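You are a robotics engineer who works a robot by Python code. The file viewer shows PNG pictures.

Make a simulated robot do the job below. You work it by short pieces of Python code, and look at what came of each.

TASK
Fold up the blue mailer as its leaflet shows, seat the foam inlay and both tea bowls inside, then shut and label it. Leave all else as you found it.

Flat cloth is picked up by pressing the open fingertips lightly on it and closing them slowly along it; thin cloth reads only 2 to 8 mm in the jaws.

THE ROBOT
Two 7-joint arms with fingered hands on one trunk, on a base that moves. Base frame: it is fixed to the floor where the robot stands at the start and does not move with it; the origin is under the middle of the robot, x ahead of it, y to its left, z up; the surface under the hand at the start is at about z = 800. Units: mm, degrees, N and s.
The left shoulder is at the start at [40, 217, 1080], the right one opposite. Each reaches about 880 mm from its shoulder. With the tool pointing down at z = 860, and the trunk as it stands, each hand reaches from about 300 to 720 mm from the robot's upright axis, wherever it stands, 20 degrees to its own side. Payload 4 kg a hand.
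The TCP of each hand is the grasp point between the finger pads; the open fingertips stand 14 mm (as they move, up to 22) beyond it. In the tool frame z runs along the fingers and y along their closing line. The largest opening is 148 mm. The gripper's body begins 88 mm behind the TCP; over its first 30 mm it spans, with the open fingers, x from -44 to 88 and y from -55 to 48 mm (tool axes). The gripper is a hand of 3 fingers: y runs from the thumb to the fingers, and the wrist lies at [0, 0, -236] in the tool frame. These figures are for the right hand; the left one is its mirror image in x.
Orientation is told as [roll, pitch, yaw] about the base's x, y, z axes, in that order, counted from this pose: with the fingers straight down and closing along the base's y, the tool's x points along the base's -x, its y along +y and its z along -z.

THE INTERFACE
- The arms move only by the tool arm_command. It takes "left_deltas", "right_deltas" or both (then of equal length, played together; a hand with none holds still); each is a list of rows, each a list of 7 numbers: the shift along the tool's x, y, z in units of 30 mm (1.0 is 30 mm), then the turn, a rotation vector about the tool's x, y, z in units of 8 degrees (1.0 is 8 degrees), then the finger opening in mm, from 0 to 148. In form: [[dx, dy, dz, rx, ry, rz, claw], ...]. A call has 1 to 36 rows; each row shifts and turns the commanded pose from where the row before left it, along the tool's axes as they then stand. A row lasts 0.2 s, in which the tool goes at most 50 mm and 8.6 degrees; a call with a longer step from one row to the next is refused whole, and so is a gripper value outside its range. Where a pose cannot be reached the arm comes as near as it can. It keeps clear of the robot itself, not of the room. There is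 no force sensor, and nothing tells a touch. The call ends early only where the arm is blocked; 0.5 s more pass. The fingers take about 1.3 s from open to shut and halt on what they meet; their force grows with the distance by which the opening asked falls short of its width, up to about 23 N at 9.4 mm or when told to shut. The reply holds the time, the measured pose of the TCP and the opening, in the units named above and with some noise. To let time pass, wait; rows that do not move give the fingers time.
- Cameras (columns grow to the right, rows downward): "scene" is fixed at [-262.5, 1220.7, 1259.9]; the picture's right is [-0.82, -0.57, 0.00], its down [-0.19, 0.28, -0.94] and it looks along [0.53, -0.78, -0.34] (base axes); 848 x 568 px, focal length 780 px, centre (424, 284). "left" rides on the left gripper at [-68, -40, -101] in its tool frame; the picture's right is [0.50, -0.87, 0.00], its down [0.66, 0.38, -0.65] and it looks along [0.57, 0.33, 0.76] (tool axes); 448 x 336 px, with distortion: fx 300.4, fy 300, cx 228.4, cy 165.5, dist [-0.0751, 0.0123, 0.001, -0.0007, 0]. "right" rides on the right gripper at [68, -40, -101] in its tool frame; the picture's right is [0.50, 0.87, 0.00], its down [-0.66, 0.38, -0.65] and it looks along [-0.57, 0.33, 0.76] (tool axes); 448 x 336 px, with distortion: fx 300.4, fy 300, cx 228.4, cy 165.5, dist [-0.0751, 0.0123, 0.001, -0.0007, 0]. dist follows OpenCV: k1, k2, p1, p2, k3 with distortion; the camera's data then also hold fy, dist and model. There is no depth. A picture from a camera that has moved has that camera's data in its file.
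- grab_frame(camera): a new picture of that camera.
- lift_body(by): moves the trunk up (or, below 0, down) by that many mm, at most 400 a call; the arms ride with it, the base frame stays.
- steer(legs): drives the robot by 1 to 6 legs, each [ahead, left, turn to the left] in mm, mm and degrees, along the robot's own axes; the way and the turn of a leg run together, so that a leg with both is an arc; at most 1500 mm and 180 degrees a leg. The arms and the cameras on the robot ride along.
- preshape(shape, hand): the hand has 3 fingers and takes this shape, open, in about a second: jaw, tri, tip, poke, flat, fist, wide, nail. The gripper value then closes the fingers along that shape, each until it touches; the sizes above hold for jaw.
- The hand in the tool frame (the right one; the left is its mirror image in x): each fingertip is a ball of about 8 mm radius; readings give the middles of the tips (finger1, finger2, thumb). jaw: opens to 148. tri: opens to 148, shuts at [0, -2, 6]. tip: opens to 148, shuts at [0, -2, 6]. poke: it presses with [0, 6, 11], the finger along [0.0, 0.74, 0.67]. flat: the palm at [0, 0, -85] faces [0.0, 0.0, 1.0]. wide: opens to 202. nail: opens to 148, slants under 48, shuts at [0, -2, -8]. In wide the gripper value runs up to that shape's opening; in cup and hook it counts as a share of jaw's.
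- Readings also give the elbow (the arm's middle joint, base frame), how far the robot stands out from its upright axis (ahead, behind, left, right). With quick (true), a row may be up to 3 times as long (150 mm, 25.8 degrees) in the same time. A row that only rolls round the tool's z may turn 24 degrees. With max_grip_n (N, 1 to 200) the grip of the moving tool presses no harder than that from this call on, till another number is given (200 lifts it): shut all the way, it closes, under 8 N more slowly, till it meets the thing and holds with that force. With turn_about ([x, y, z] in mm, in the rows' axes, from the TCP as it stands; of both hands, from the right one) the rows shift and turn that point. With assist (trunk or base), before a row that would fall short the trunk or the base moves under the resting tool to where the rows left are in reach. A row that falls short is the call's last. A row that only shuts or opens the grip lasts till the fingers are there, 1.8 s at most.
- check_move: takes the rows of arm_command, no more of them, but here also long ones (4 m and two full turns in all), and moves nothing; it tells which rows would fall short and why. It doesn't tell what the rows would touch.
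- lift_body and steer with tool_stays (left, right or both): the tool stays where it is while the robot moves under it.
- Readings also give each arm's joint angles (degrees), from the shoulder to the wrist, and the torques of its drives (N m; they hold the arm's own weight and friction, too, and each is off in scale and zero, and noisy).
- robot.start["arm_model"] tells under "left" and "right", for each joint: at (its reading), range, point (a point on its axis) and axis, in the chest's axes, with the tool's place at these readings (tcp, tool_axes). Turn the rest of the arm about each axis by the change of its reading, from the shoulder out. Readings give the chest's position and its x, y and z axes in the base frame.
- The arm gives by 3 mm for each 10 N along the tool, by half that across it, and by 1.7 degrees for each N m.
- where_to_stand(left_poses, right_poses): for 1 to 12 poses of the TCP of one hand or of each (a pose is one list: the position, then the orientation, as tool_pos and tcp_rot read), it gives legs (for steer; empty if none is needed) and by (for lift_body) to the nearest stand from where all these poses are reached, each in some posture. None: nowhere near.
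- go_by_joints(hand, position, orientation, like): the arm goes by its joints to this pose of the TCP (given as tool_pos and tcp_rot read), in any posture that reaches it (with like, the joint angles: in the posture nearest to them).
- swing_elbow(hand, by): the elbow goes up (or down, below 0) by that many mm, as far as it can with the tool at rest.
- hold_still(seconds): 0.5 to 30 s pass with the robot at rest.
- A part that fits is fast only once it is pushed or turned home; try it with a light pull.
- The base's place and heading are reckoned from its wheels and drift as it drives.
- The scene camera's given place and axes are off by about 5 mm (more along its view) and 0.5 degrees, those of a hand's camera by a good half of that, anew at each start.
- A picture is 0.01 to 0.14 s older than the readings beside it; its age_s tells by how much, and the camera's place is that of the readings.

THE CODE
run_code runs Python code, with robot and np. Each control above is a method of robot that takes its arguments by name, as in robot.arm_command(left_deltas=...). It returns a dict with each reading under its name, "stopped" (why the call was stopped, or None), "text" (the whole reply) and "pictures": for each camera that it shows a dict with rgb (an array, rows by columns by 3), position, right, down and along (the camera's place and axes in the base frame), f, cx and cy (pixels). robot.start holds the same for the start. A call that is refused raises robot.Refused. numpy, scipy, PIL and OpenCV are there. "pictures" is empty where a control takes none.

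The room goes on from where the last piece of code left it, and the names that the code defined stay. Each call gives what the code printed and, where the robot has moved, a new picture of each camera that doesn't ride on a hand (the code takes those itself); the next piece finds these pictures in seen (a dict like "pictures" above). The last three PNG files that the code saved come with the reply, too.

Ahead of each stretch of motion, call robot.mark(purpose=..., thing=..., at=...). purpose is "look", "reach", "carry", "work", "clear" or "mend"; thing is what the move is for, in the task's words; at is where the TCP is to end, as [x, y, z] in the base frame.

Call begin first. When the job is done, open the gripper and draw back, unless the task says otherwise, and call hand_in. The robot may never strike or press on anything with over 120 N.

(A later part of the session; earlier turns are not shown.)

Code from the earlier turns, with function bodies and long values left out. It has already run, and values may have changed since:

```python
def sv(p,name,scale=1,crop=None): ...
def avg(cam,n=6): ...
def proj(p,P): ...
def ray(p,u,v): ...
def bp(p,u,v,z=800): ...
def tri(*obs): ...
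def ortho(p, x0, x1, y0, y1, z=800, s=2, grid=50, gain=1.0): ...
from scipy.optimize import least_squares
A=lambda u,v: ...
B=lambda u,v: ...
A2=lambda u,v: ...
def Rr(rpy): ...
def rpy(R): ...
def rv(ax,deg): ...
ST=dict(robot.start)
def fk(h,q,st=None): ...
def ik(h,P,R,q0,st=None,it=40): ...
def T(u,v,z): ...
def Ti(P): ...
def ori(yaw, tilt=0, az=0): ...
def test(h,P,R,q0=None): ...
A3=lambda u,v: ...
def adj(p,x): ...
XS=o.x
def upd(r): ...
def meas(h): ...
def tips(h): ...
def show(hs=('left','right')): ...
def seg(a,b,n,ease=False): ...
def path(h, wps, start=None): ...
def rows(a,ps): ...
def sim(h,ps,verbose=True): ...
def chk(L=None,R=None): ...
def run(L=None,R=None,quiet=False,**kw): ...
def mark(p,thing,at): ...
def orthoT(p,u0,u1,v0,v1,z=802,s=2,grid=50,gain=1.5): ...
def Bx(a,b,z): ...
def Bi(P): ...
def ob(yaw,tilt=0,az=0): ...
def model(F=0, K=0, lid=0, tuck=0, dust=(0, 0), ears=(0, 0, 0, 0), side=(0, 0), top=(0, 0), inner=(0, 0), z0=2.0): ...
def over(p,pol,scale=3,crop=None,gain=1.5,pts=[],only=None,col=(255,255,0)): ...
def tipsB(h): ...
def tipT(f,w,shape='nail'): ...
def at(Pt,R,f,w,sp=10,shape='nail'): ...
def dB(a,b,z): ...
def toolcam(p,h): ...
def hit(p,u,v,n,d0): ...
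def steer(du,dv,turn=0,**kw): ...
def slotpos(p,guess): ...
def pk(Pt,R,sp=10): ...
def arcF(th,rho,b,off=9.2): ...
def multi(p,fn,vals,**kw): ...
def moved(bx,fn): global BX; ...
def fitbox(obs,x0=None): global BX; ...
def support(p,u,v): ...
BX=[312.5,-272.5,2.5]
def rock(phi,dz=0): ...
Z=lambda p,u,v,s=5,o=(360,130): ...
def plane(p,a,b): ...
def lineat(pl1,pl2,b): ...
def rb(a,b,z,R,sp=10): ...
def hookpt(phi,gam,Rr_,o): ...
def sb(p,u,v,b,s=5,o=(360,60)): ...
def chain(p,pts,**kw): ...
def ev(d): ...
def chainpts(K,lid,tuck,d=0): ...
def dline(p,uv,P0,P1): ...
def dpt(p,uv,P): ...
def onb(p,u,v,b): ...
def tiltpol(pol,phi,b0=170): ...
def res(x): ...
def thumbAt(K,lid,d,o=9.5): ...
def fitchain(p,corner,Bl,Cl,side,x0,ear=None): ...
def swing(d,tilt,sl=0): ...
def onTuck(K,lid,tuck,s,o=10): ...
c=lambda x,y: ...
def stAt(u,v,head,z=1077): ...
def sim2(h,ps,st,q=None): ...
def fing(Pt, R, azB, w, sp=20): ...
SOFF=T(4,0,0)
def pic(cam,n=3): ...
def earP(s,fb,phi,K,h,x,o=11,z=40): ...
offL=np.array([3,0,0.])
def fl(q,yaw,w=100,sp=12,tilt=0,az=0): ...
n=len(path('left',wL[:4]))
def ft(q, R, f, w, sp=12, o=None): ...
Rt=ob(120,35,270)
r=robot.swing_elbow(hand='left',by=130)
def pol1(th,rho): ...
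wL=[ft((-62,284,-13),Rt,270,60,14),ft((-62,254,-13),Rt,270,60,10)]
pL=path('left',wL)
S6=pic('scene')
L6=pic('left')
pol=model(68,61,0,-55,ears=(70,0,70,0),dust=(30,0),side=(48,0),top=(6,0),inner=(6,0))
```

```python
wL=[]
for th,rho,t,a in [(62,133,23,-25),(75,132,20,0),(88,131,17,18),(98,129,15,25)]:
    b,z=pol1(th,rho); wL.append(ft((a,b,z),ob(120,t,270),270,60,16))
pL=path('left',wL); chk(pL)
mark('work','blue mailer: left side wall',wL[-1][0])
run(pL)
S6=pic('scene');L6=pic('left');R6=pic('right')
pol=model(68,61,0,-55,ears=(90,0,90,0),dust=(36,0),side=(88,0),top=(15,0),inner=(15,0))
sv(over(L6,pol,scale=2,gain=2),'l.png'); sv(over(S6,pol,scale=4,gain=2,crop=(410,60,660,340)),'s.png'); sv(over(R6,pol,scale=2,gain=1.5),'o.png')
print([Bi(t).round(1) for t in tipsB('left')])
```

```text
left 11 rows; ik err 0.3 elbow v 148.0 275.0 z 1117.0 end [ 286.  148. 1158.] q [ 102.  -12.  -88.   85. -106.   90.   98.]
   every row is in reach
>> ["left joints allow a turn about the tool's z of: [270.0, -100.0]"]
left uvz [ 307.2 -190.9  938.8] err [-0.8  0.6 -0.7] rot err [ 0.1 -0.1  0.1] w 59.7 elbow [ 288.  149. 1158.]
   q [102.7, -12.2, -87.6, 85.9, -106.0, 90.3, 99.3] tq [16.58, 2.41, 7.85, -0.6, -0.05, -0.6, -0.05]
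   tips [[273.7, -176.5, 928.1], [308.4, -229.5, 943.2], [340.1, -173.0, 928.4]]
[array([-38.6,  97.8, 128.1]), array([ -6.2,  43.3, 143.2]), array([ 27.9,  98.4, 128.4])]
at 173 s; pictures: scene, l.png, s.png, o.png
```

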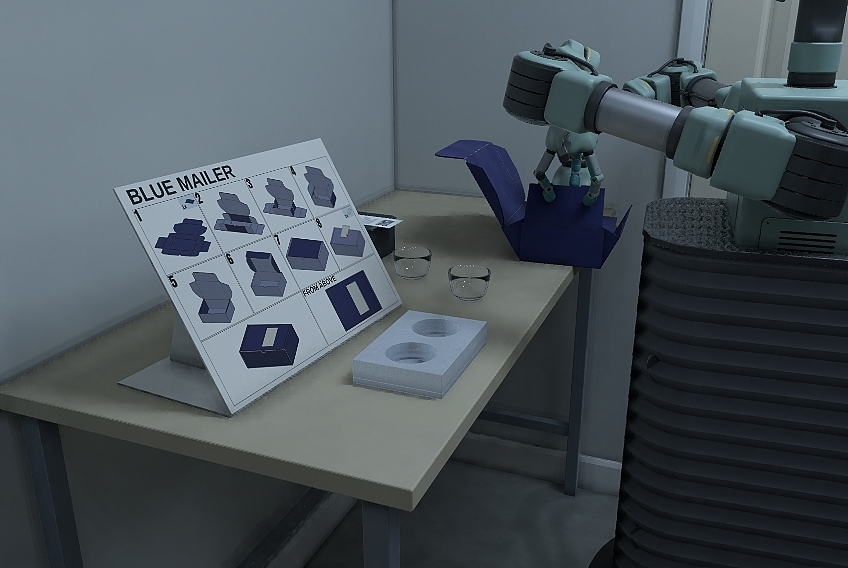

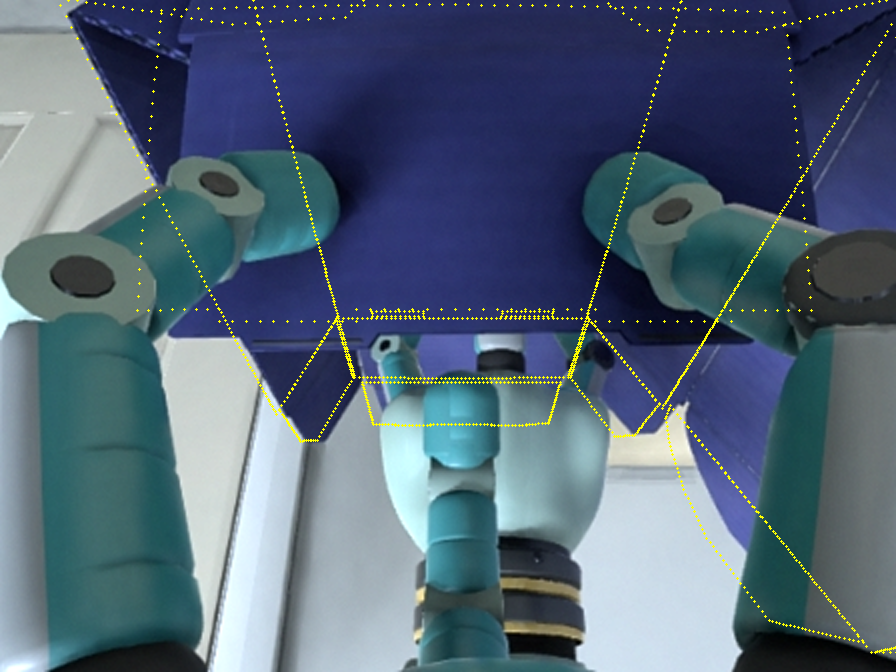

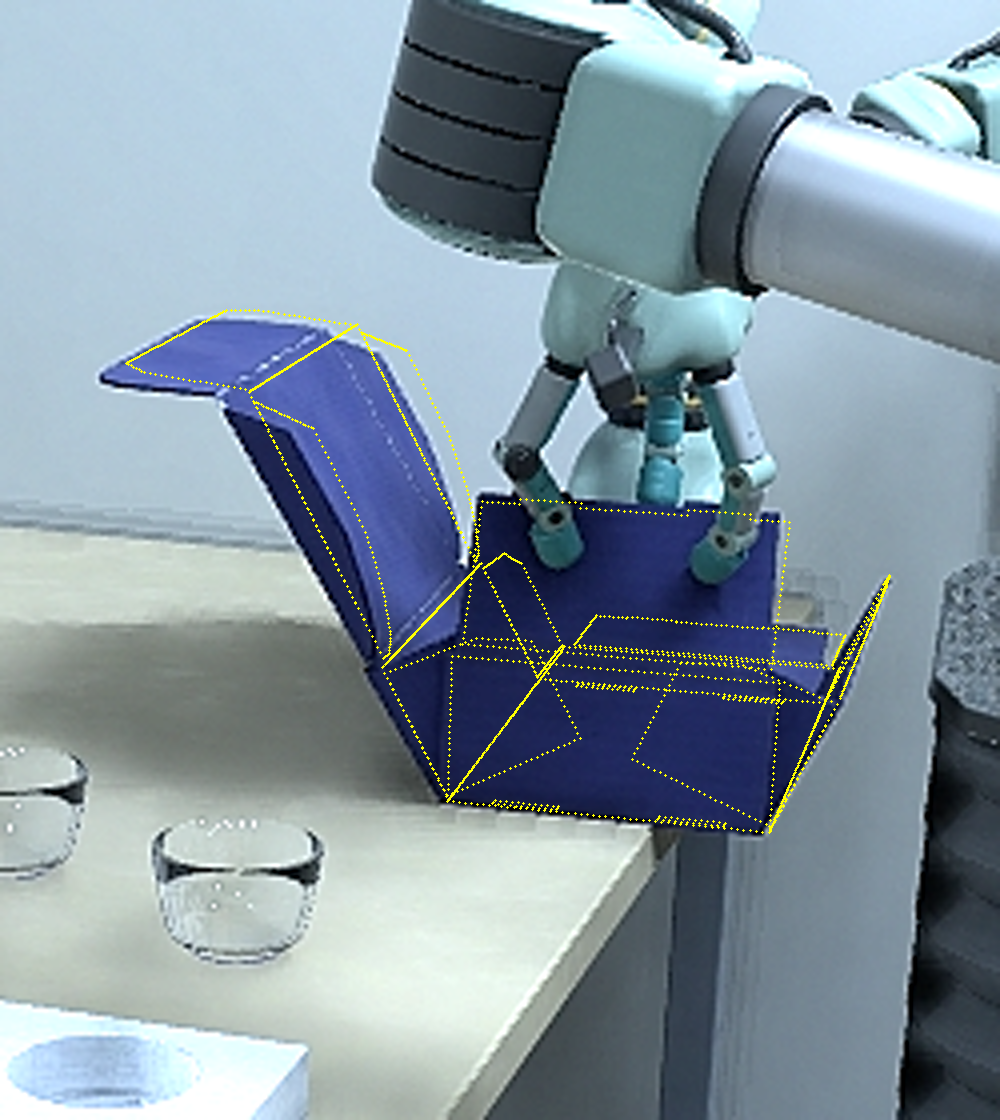

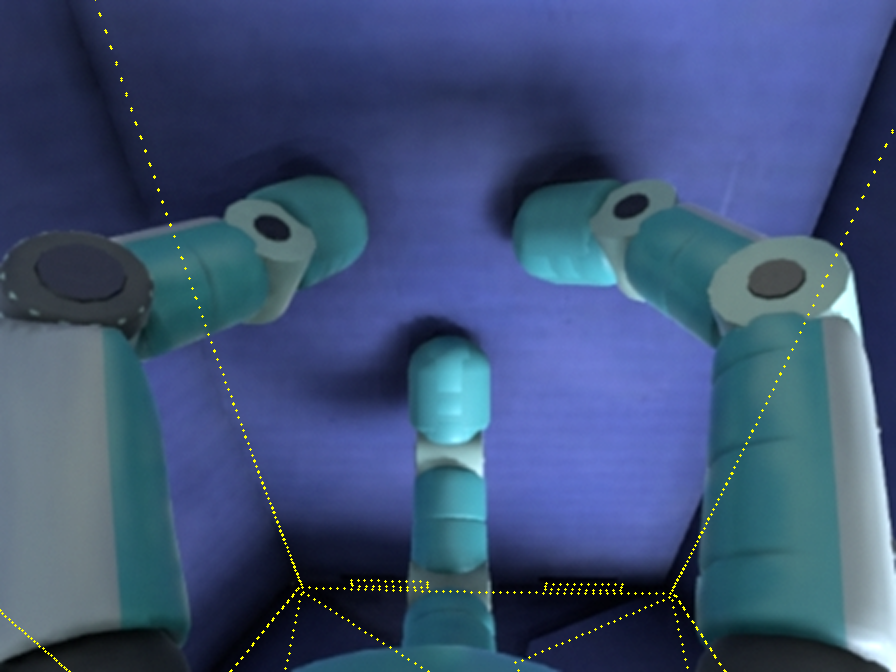

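```python
def sidepts(sg,k):
    H1=np.array([116,1.2]); H2=H1+73*ev(sg); H3=H2+6*ev(sg+k/2); E=H3+70*ev(sg+k); return H1,H2,H3,E
def fitside(p,obs,x0,s=1,scale=2):
    def res(x):
        P=sidepts(*x[:2]); r=[]
        for (u,v),a,i in obs:
            q=P[i]+1.2*ev(x[0]+x[1]*(i>1)-90)
            r+=dpt(p,np.array([u,v])/scale,Bx(a+x[2],s*q[0]+x[3],q[1]))
        return r+[x[2]*0.1,x[3]*0.5]
    o=least_squares(res,list(x0)+[0,0]); print(o.x.round(1),np.round(o.fun,1),[q.round(1) for q in sidepts(*o.x[:2])]); return o.x
sv(np.clip(L6['rgb']*3,0,255),'l.png',3)
x=fitside(L6,[((168,337),-72,3),((193,37),-72,1),((790,36),72,1)],(95,18))
```

```text
[96.1 18.3  4.8 -1.2] [ 0.4 -0.9  2.2 -1.5 -2.7 -0.4  0.5 -0.6] [array([116. ,   1.2]), array([108.2,  73.8]), array([106.6,  79.6]), array([ 77.7, 143.3])]
at 173 s; pictures: l.png
```

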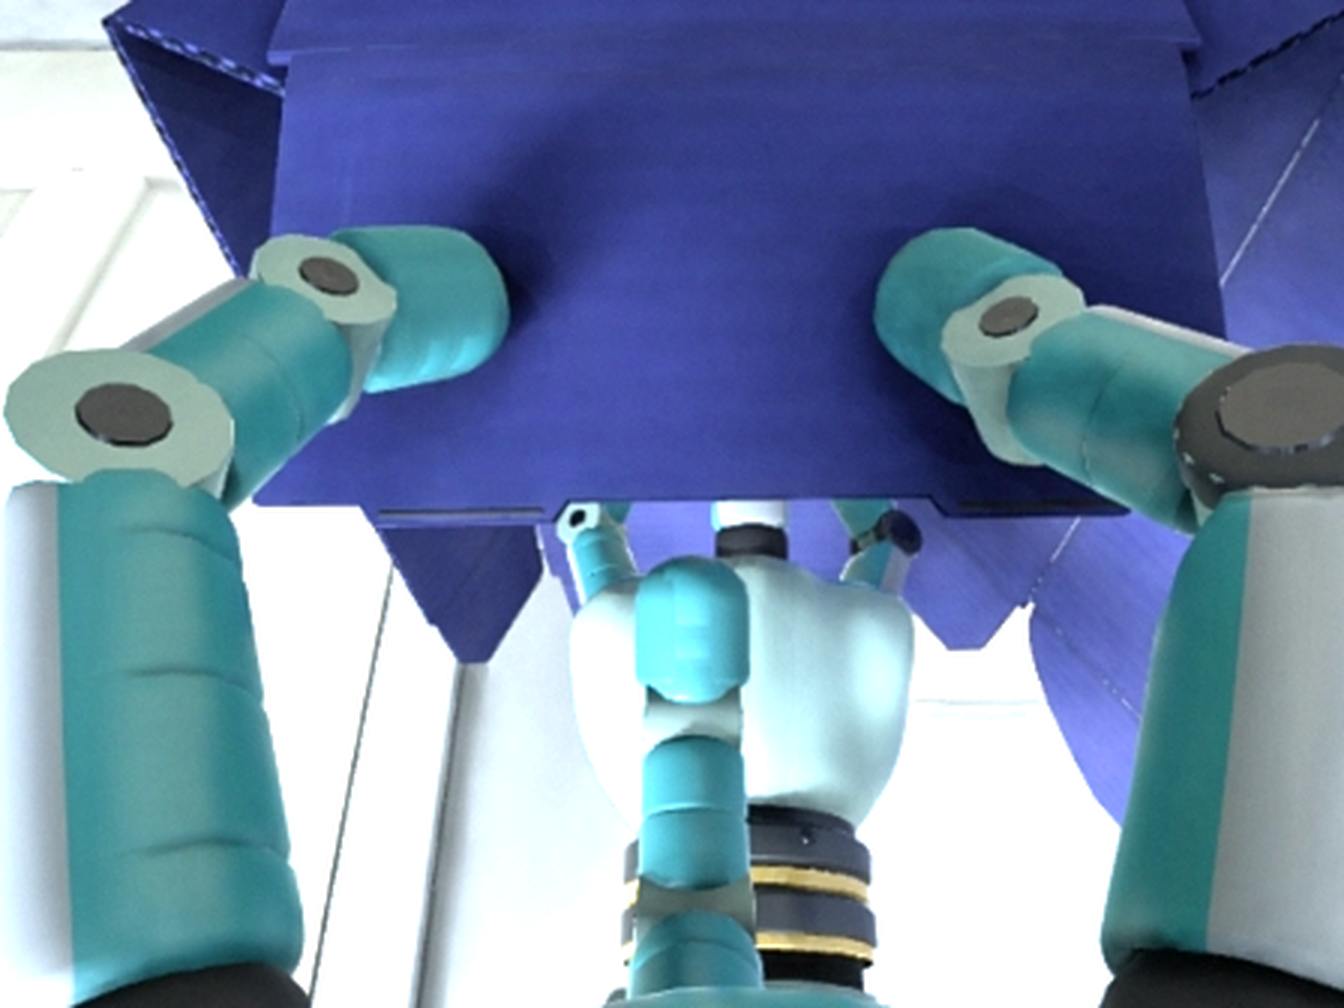

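```python
def fo(b,z,t,w,sp=10,a=0):
    # middle between the two outer tips at (a,b,z)
    R=ob(120,t,270); m=(tipT(150,w,'jaw')+tipT(270,w,'jaw'))/2
    return (Bx(a+offL[0],b+offL[1],z)-R@m,R,float(w),sp)
wL=[fo(90,137,20,45,8,-4),fo(80,135,24,28,8,-2),fo(67,126,25,24,8)]
pL=path('left',wL); chk(pL)
mark('work','blue mailer: left inner wall',wL[-1][0])
run(pL)
S6=pic('scene');L6=pic('left');R6=pic('right')
pol=model(68,57,0,-55,ears=(100,0,100,0),dust=(36,0),side=(95,0),top=(22,0),inner=(23,0))
sv(over(L6,pol,scale=3,gain=2.5),'l.png'); sv(over(S6,pol,scale=4,gain=2,crop=(410,60,660,340)),'s.png')
print([Bi(t).round(1) for t in tipsB('left')])
```

```text
left 5 rows; ik err 0.2 elbow v 156.0 173.0 z 1126.0 end [ 295.  165. 1126.] q [  97.   -9.  -85.   88. -109.   82.  102.]
   every row is in reach
>> ["left joints allow a turn about the tool's z of: [270.0, -100.0]"]
left uvz [ 316.9 -212.1  936.1] err [ 0.  -0.2  0.4] rot err [ 0.1  0.  -0.2] w 23.0 elbow [ 295.  165. 1129.]
   q [97.2, -9.7, -84.8, 88.4, -109.3, 82.2, 102.6] tq [16.39, 1.62, 7.09, 0.02, 0.0, -0.49, 0.0]
   tips [[302.9, -205.7, 928.8], [317.4, -228.8, 938.9], [330.8, -206.5, 929.1]]
[array([-10.7,  67.3, 128.8]), array([  2.8,  43.6, 138.9]), array([ 17.2,  65.3, 129.1])]
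at 175 s; pictures: scene, l.png, s.png
```

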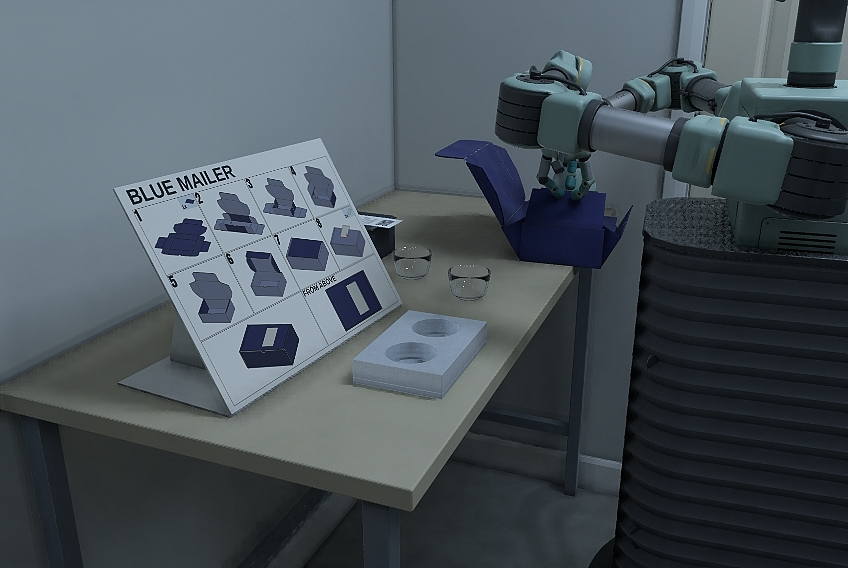

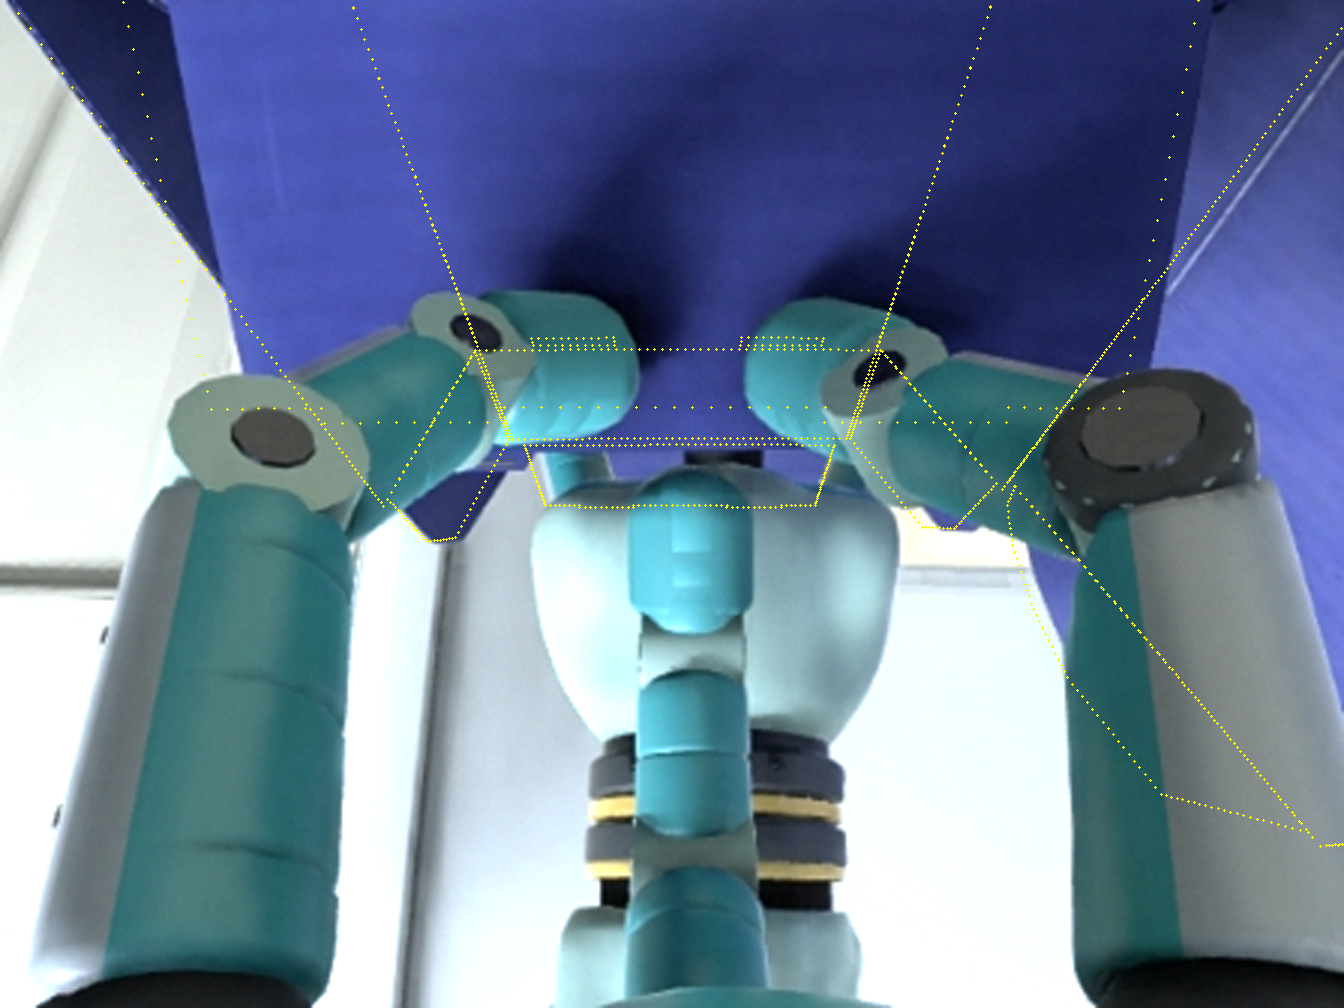

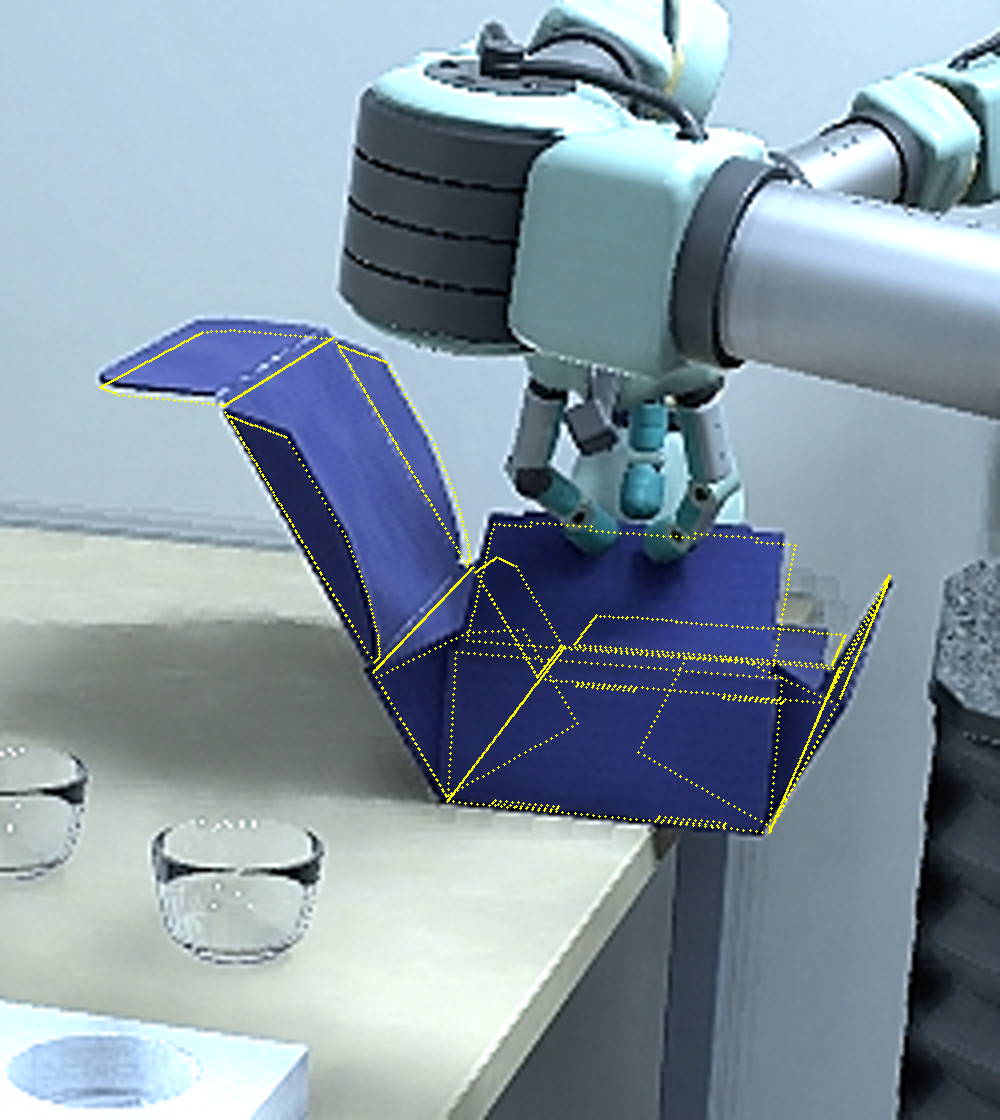

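```python
def fi(b,z,t,w,sp=10,a=0):
    return ft((a,b,z),ob(120,t,270),30,w,sp)
wL=[fo(61,113,22,12,8),fo(64,100,17,5,8),fi(53,98,12,5,8),fi(54,97,6,55,12),fi(55,96,5,104,12),fi(56,93,14,100,8),fi(58,86,14,84,6)]
pL=path('left',wL); chk(pL)
for w in wL: print([ (Bi(w[0]+w[1]@tipT(f,w[2],'jaw'))).round() for f in (30,270)])
mark('work','blue mailer: left inner wall',wL[-1][0])
run(pL)
S6=pic('scene');L6=pic('left');R6=pic('right')
pol=model(75,70,0,-55,ears=(90,0,90,0),dust=(36,0),side=(90,0),top=(45,0),inner=(47,0))
sv(over(L6,pol,scale=3,gain=2.5),'l.png'); sv(over(S6,pol,scale=4,gain=2,crop=(410,60,660,340)),'s.png');sv(np.clip(R6['rgb']*3,0,255),'o.png',2)
print([Bi(t).round(1) for t in tipsB('left')])
```

```text
left 17 rows; ik err 0.2 elbow v 118.0 177.0 z 1122.0 end [ 296.  171. 1122.] q [  97.   -8.  -92.   90. -110.   86.  101.]
   every row is in reach
[array([  3.,  42., 121.]), array([ 15.,  61., 113.])]
[array([  3.,  49., 105.]), array([ 12.,  64., 100.])]
[array([ 3., 53., 98.]), array([12., 68., 95.])]
[array([ 3., 54., 97.]), array([ 34., 107.,  91.])]
[array([ 3., 55., 96.]), array([ 55., 145.,  88.])]
[array([ 3., 56., 93.]), array([ 53., 140.,  72.])]
[array([ 3., 58., 86.]), array([ 46., 131.,  68.])]
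>> ["left joints allow a turn about the tool's z of: [270.0, -100.0]"]
left uvz [ 312.8 -165.   881.2] err [-2.  -0.5  1.5] rot err [-0.8  0.1  0.1] w 97.6 elbow [ 298.  175. 1124.]
   q [96.9, -8.3, -92.1, 91.4, -109.9, 85.7, 102.2] tq [15.75, 0.76, 6.19, -0.31, 0.34, 0.25, -0.16]
   tips [[268.4, -143.9, 868.9], [316.6, -231.8, 893.5], [357.7, -138.3, 869.1]]
[array([-42.5, 130.6,  68.9]), array([ 1.9, 40.7, 93.5]), array([ 47. , 132.2,  69.1])]
at 180 s; pictures: scene, l.png, s.png, o.png
```

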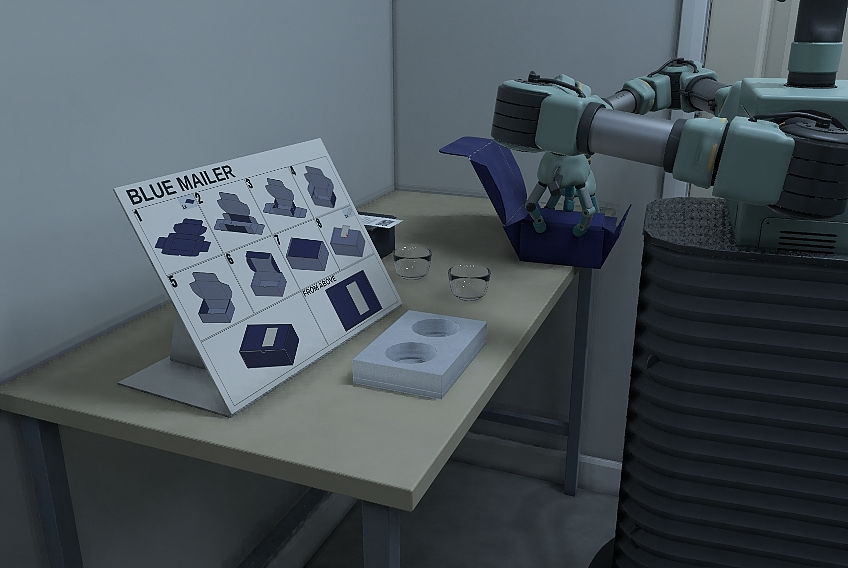

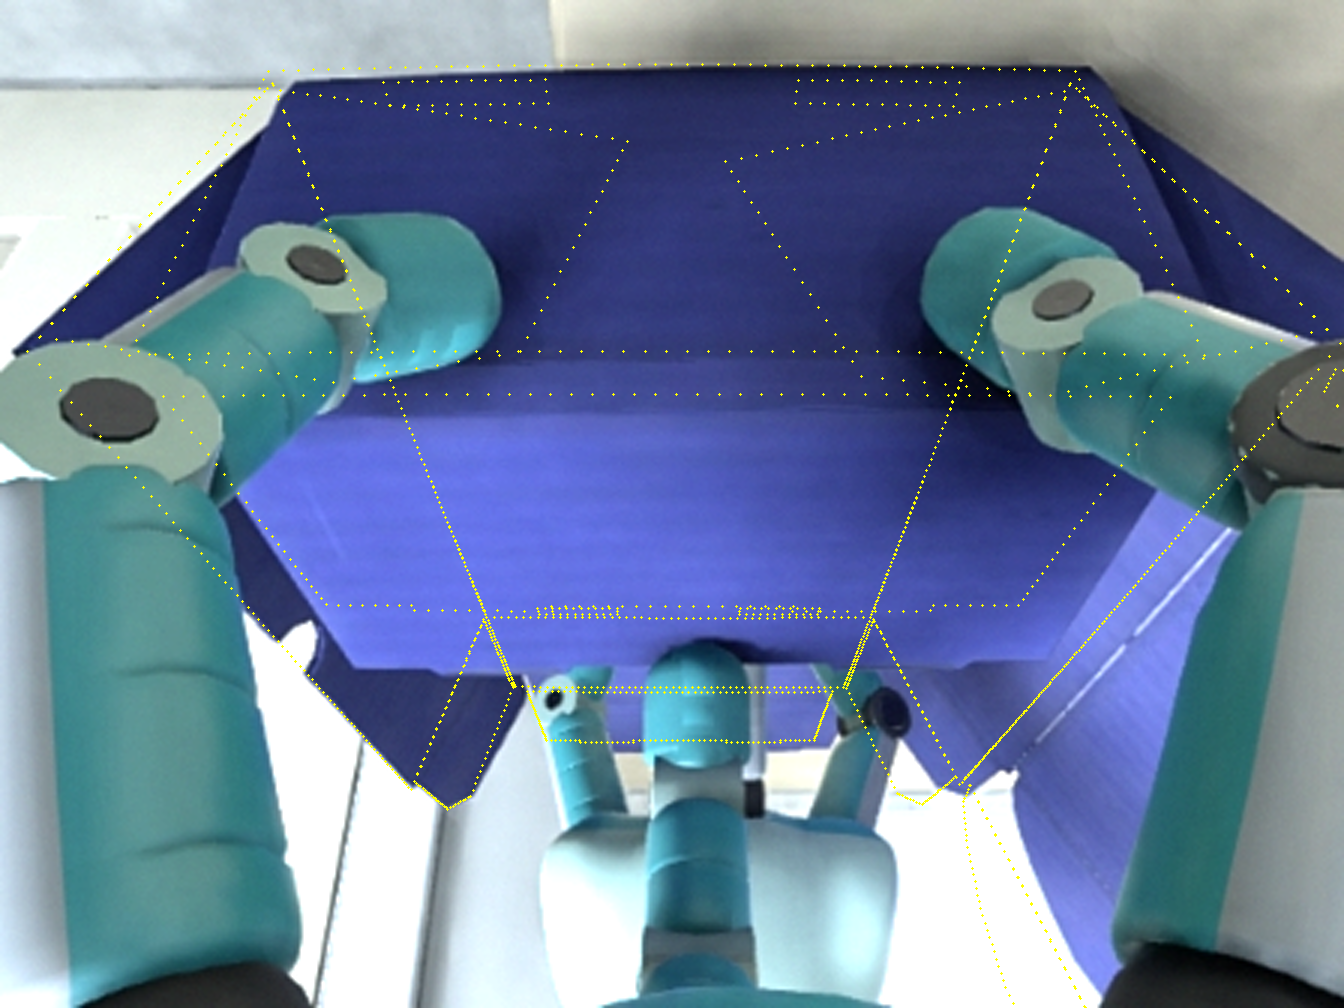

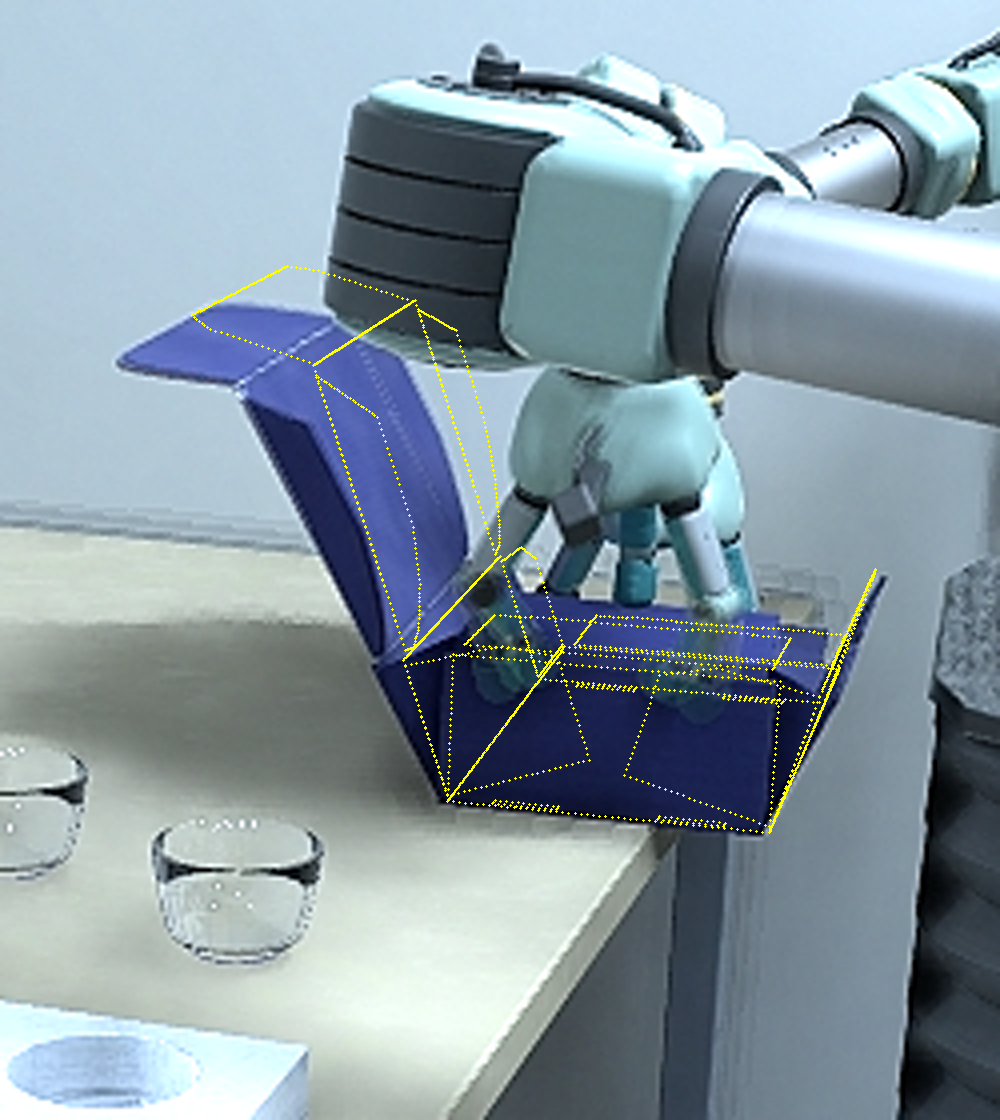

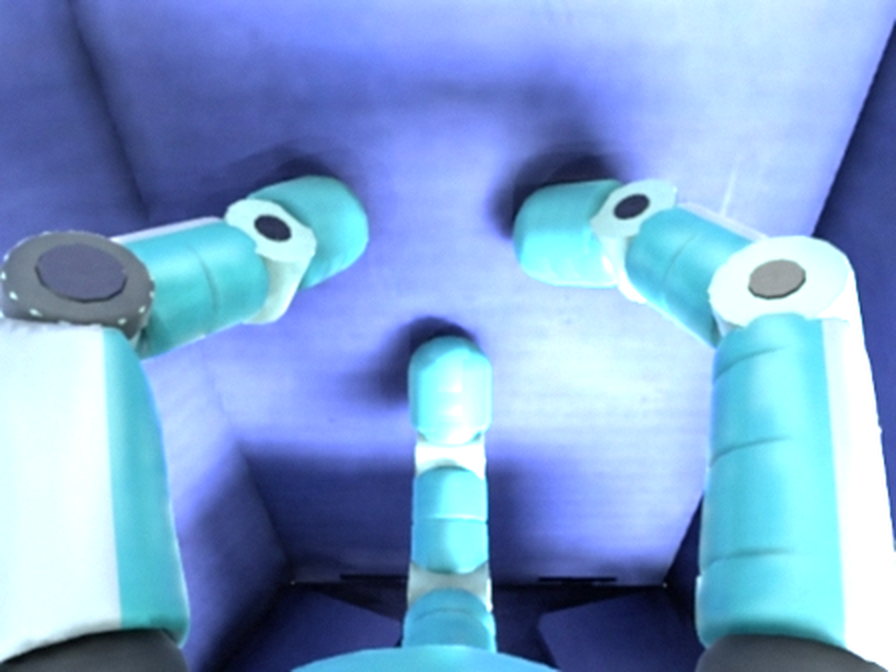

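```python
r=robot.grab_frame(camera='scene'); upd(r); S7=adj(r['pictures']['scene'],XS); S7['position']=S7['position']+SOFF; S7['rgb']=S7['rgb'].astype(float)
sv(np.clip(S7['rgb']*2.5,0,255),'s.png',7,(490,160,640,280))
L6=pic('left'); r=robot.grab_frame(camera='left'); upd(r); show()
print([Bi(t).round(1) for t in tipsB('left')], ST['left_fingertips'])
x=fitside(L6,[((355,668),-72,3),((1050,660),72,3),((293,80),-76.5,0),((1090,67),76.5,0)],(90,85),scale=3)
sv(np.clip(L6['rgb']*2.5,0,255),'l.png',3)
```

```text
left uvz [ 312.8 -165.   881.2] err [-2.  -0.5  1.5] rot err [-0.8  0.1  0.1] w 97.6 elbow [ 298.  175. 1124.]
   q [96.9, -8.3, -92.1, 91.4, -109.9, 85.7, 102.2] tq [15.75, 0.76, 6.19, -0.31, 0.34, 0.25, -0.16]
   tips [[268.4, -143.9, 868.9], [316.6, -231.8, 893.5], [357.7, -138.3, 869.1]]
right uvz [ 330.6 -316.7  815. ] err [ 4.2  0.2 12. ] rot err [-0.2 -1.4 -0.2] w 48.2 elbow [ 154. -529. 1112.]
   q [106.8, 70.6, -116.6, 124.2, -120.3, 92.6, 58.1] tq [0.55, -4.03, -1.57, 1.77, 1.04, 0.56, -0.29]
   tips [[309.7, -330.9, 811.5], [330.3, -291.2, 811.3], [356.3, -329.7, 810.9]]
[array([-42.5, 130.6,  68.9]), array([ 1.9, 40.7, 93.5]), array([ 47. , 132.2,  69.1])] [[-43.8, 24.8, 6.1], [59.1, 33.3, 5.2], [-0.2, -53.3, 5.4]]
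[93.4 80.1  5.1 -2. ] [-1.3 -0.8 -1.1  0.8  0.7 -1.5  1.6  1.3  0.5 -1. ] [array([116. ,   1.2]), array([111.6,  74.1]), array([107.5,  78.4]), array([38. , 86.3])]
at 180 s; pictures: s.png, l.png
```

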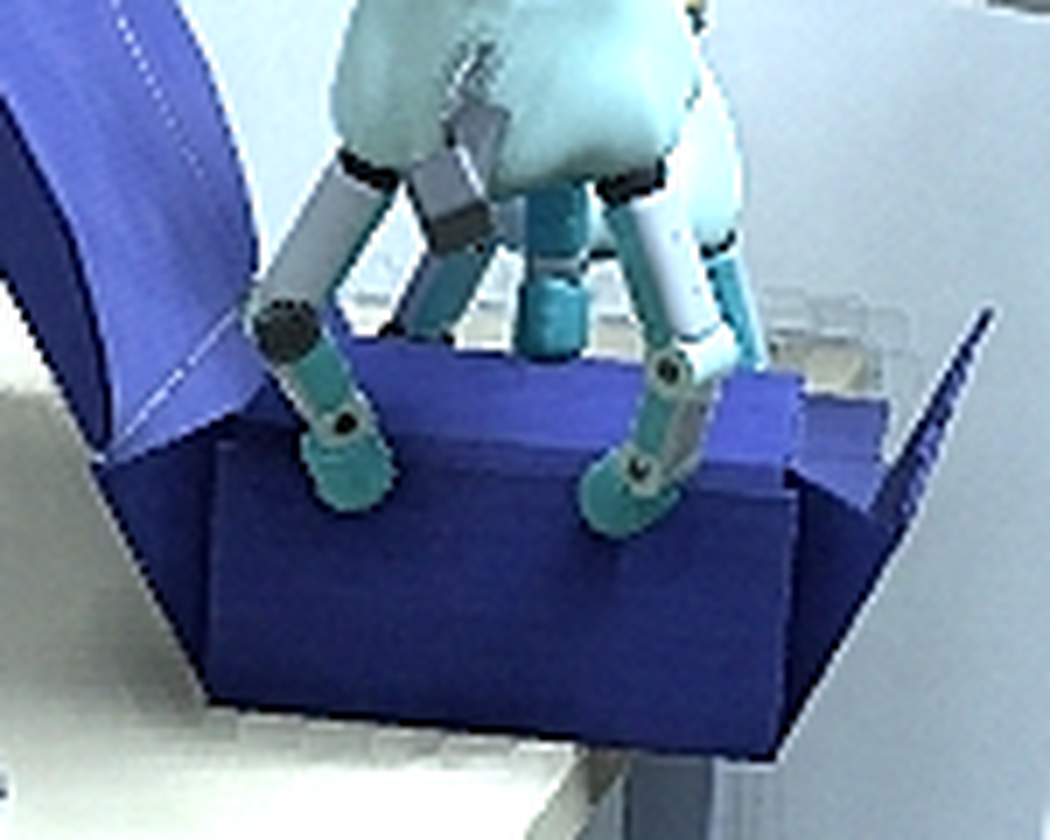

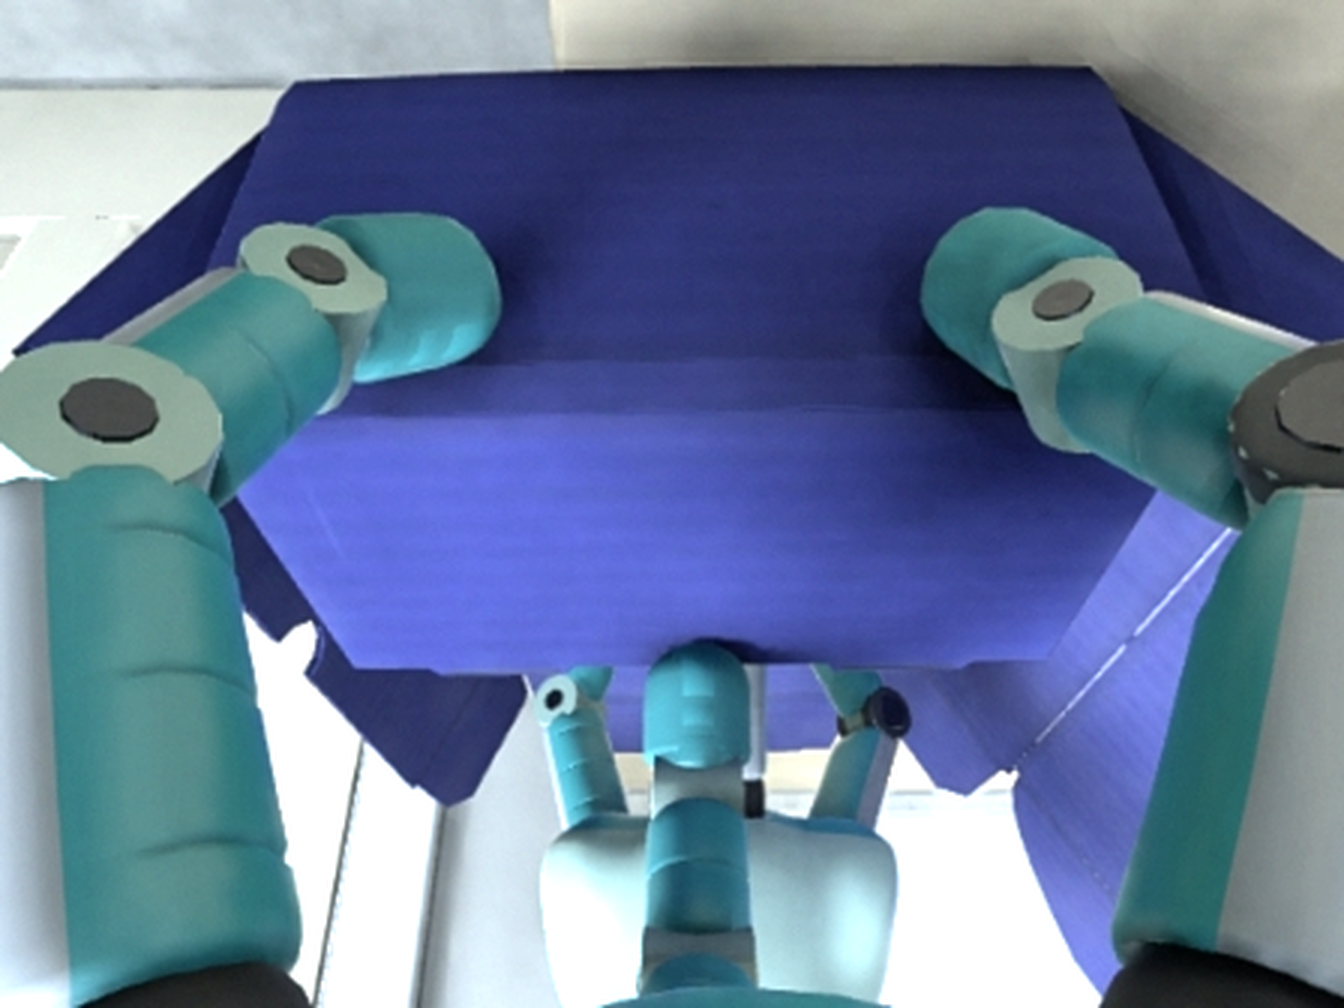

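```python
R6=pic('right')
c=lambda x,y:(490+x/7,160+y/7)
for n,xy,b in [('back wall top',(97,464),113.5),('back ear at wall',(250,412),111),('H2 back',(218,443),113),('H2 front',(797,492),113),('front ear at wall',(792,470),111),('front wall top',(880,518),113.5),('H1 back',(210,700),117),('H1 front',(775,760),117)]:
    print(n,onb(S7,*c(*xy),b).round(1))
pol=model(66,60,0,-55,ears=(93,0,93,0),dust=(36,0),side=(93,0),top=(40,0),inner=(40,0))
sv(over(R6,pol,scale=5,gain=4,crop=(110,230,370,336)),'o.png')
sv(over(S7,pol,scale=8,gain=2.5,crop=(490,180,640,280),only=('ear','out0','in0','back','front')),'s.png')
```

```text
back wall top [114.7 113.5  66.1]
back ear at wall [ 73.2 111.   83.6]
H2 back [ 81.3 113.   74.7]
H2 front [-73.9 113.   74.4]
front ear at wall [-72.  111.   79.7]
front wall top [-95.8 113.5  69.4]
H1 back [ 80.  117.    2.7]
H1 front [-73.8 117.    1.3]
at 180 s; pictures: o.png, s.png
```

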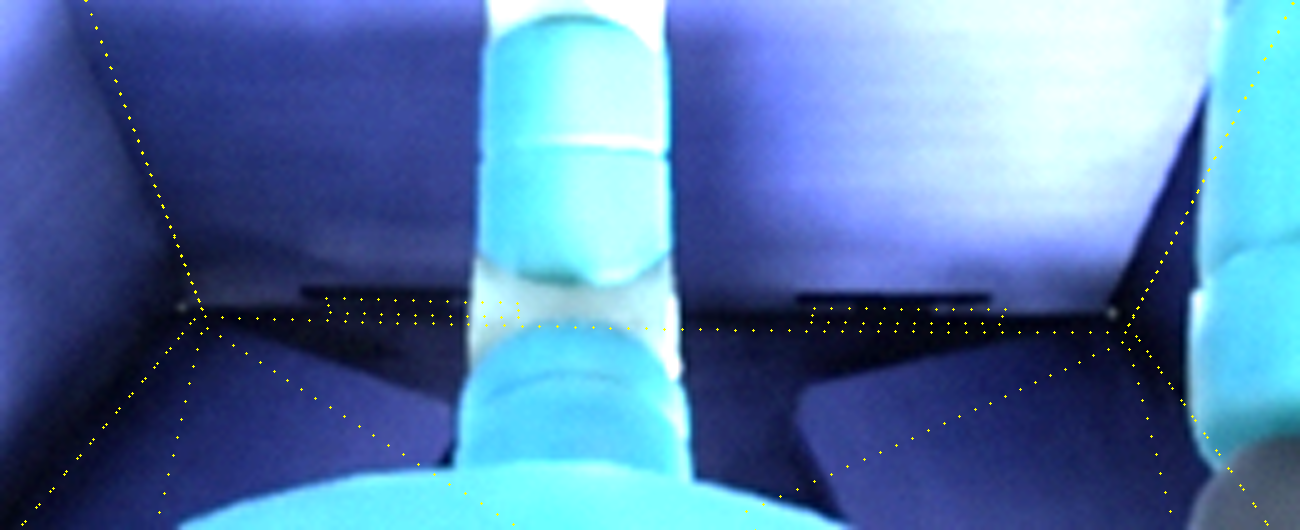

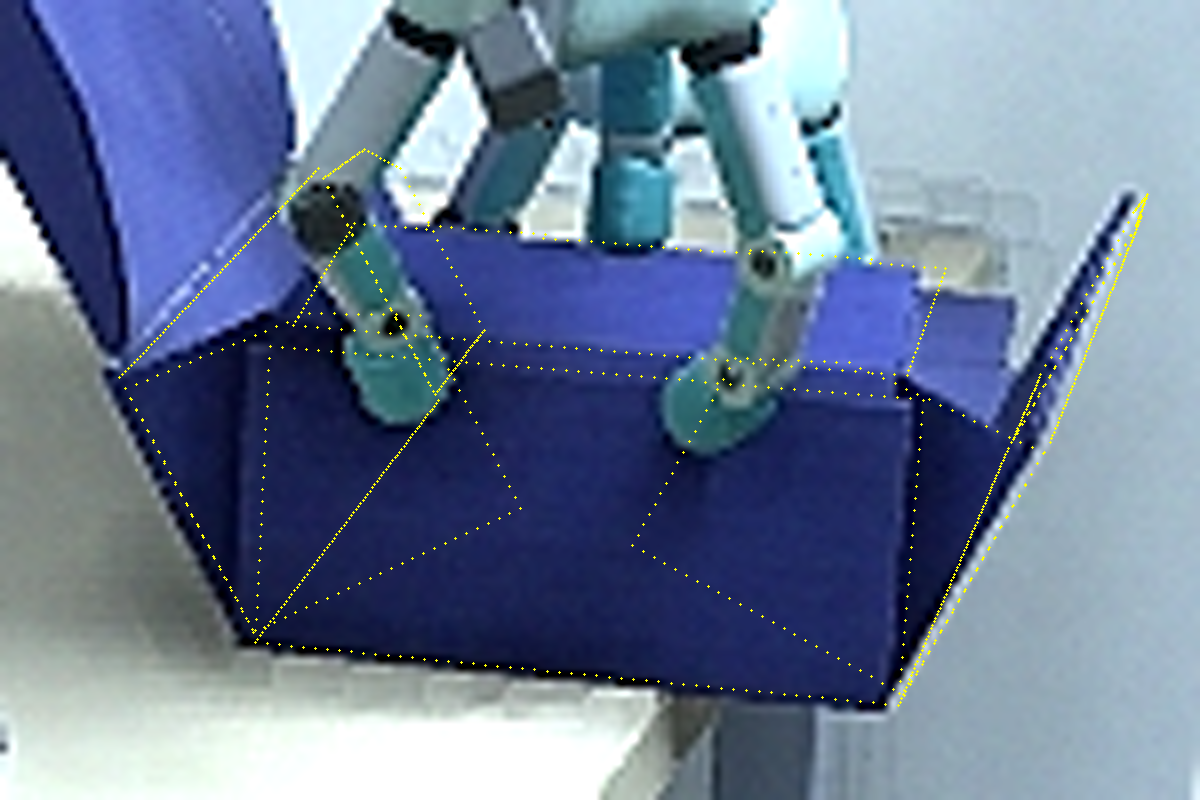

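```python
for n,xy,fb,K in [('front',(800,387),-1,71),('back',(447,407),1,62)]:
    uv=np.array([110+xy[0]/5,230+xy[1]/5])
    def res(x):
        Q=earP(1,fb,x[0],x[1],2,72,o=0,z=None)+[2.5,-3.5,0]
        return dpt(R6,uv,Bx(*Q))+[(x[1]-K)*0.5]
    o=least_squares(res,[110,K]); print(n,o.x.round(1),np.round(o.fun,1),[earP(1,fb,*o.x,h,x,o=0,z=None).round() for h,x in((66,48.5),(54,72),(2,72))])
```

```text
front [117.5  66.9] [-0.7 -0.6 -2. ] [array([-63.,  91.,  79.]), array([-39.,  80.,  76.]), array([-19.,  80.,  28.])]
back [123.6  58.2] [ 0.7 -0.6 -1.9] [array([77., 87., 79.]), array([54., 74., 79.]), array([27., 74., 35.])]
at 180 s; pictures: none, as the robot has not moved
```

```python
offL=np.array([3.5,-1,0])
def fD(a,b,z,yaw,t,w,sp=10):
    return ft((a,b,z),ob(yaw,t,yaw+150),30,w,sp)
def tipsOf(w): return [(Bi(w[0]+w[1]@tipT(f,w[2],'jaw'))-offL).round().tolist() for f in (30,150,270)]
wL=[fD(-3,60,98,120,7,104,6),fD(-8,60,99,130,0,104,12),fD(-22,60,99,186,0,104,16),fD(-22,60,98,188,21,104,12),fD(-1,62,97,188,21,104,6)]
for w in wL: print(tipsOf(w))
pL=path('left',wL); chk(pL)
```

```text
[[-3.0, 60.0, 98.0], [-55.0, 149.0, 87.0], [49.0, 149.0, 87.0]]
[[-8.0, 60.0, 99.0], [-75.0, 140.0, 99.0], [28.0, 158.0, 99.0]]
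[[-22.0, 60.0, 99.0], [-125.0, 49.0, 99.0], [-83.0, 144.0, 99.0]]
[[-22.0, 60.0, 98.0], [-119.0, 43.0, 66.0], [-80.0, 140.0, 66.0]]
[[-1.0, 62.0, 97.0], [-98.0, 45.0, 65.0], [-59.0, 142.0, 65.0]]
left 23 rows; ik err 2.0 elbow v 86.0 167.0 z 1056.0 end [ 278.   94. 1056.] q [  85.  -21.  -83.  102. -159.  127.  168.]
   every row is in reach
at 180 s; pictures: scene
```

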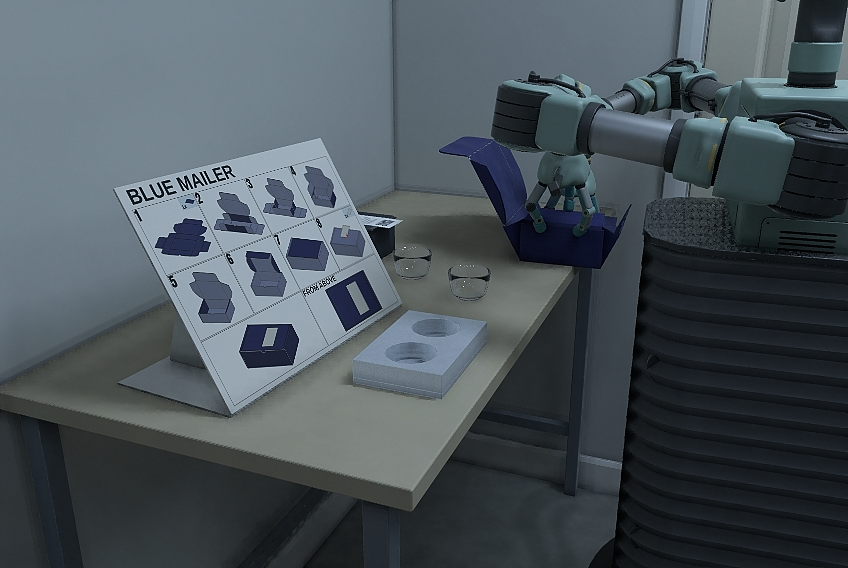

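```python
wL=[fD(-3,53,97,120,8,104,6),fD(-8,55,99,130,0,104,12),fD(-24,55,99,184,0,104,16),fD(-24,55,98,188,26,104,12),fD(0,55,97,188,26,104,6)]
for w in wL: print(tipsOf(w))
pL=path('left',wL); chk(pL)
mark('work','blue mailer: front wall upright',wL[-1][0])
n=len(path('left',wL[:3]))
run(pL[:n])
S6=pic('scene');L6=pic('left');R6=pic('right')
BX[0]+=2; offL=np.array([1.5,-1,0])
pol=model(70,61,0,-55,ears=(110,0,110,0),dust=(36,0),side=(90,0),top=(39,0),inner=(39,0))
sv(over(L6,pol,scale=2,gain=2.5),'l.png'); sv(over(S6,pol,scale=5,gain=2,crop=(470,120,660,300)),'s.png');sv(np.clip(R6['rgb']*3,0,255),'o.png',2)
print([Bi(t).round(1) for t in tipsB('left')])
```

```text
[[-3.0, 53.0, 97.0], [-55.0, 142.0, 84.0], [49.0, 142.0, 84.0]]
[[-8.0, 55.0, 99.0], [-75.0, 135.0, 99.0], [28.0, 153.0, 99.0]]
[[-24.0, 55.0, 99.0], [-128.0, 48.0, 99.0], [-82.0, 141.0, 99.0]]
[[-24.0, 55.0, 98.0], [-118.0, 37.0, 59.0], [-80.0, 133.0, 59.0]]
[[-0.0, 55.0, 97.0], [-94.0, 37.0, 58.0], [-56.0, 133.0, 58.0]]
left 24 rows; ik err 13.2 elbow v 86.0 164.0 z 1054.0 end [ 277.   90. 1055.] q [  85.  -22.  -85.  103. -163.  126.  171.]
   every row is in reach
>> ["left joints allow a turn about the tool's z of: [340.0, -10.0]"]
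left uvz [ 239.5 -196.4  907.1] err [ 0.8 -0.9  2.1] rot err [-0.5 -0.6 -0.2] w 105.6 elbow [ 269.   83. 1156.]
   q [103.5, -22.9, -89.8, 85.7, -110.3, 103.2, 167.0] tq [12.46, 2.04, 6.24, 0.62, 1.25, 0.95, -0.01]
   tips [[191.9, -231.5, 900.2], [297.1, -222.7, 902.0], [233.3, -137.1, 900.6]]
[array([-124.7,   46.5,  100.2]), array([-19.2,  50.7, 102. ]), array([-79.2, 139. , 100.6])]
at 184 s; pictures: scene, l.png, s.png, o.png
```

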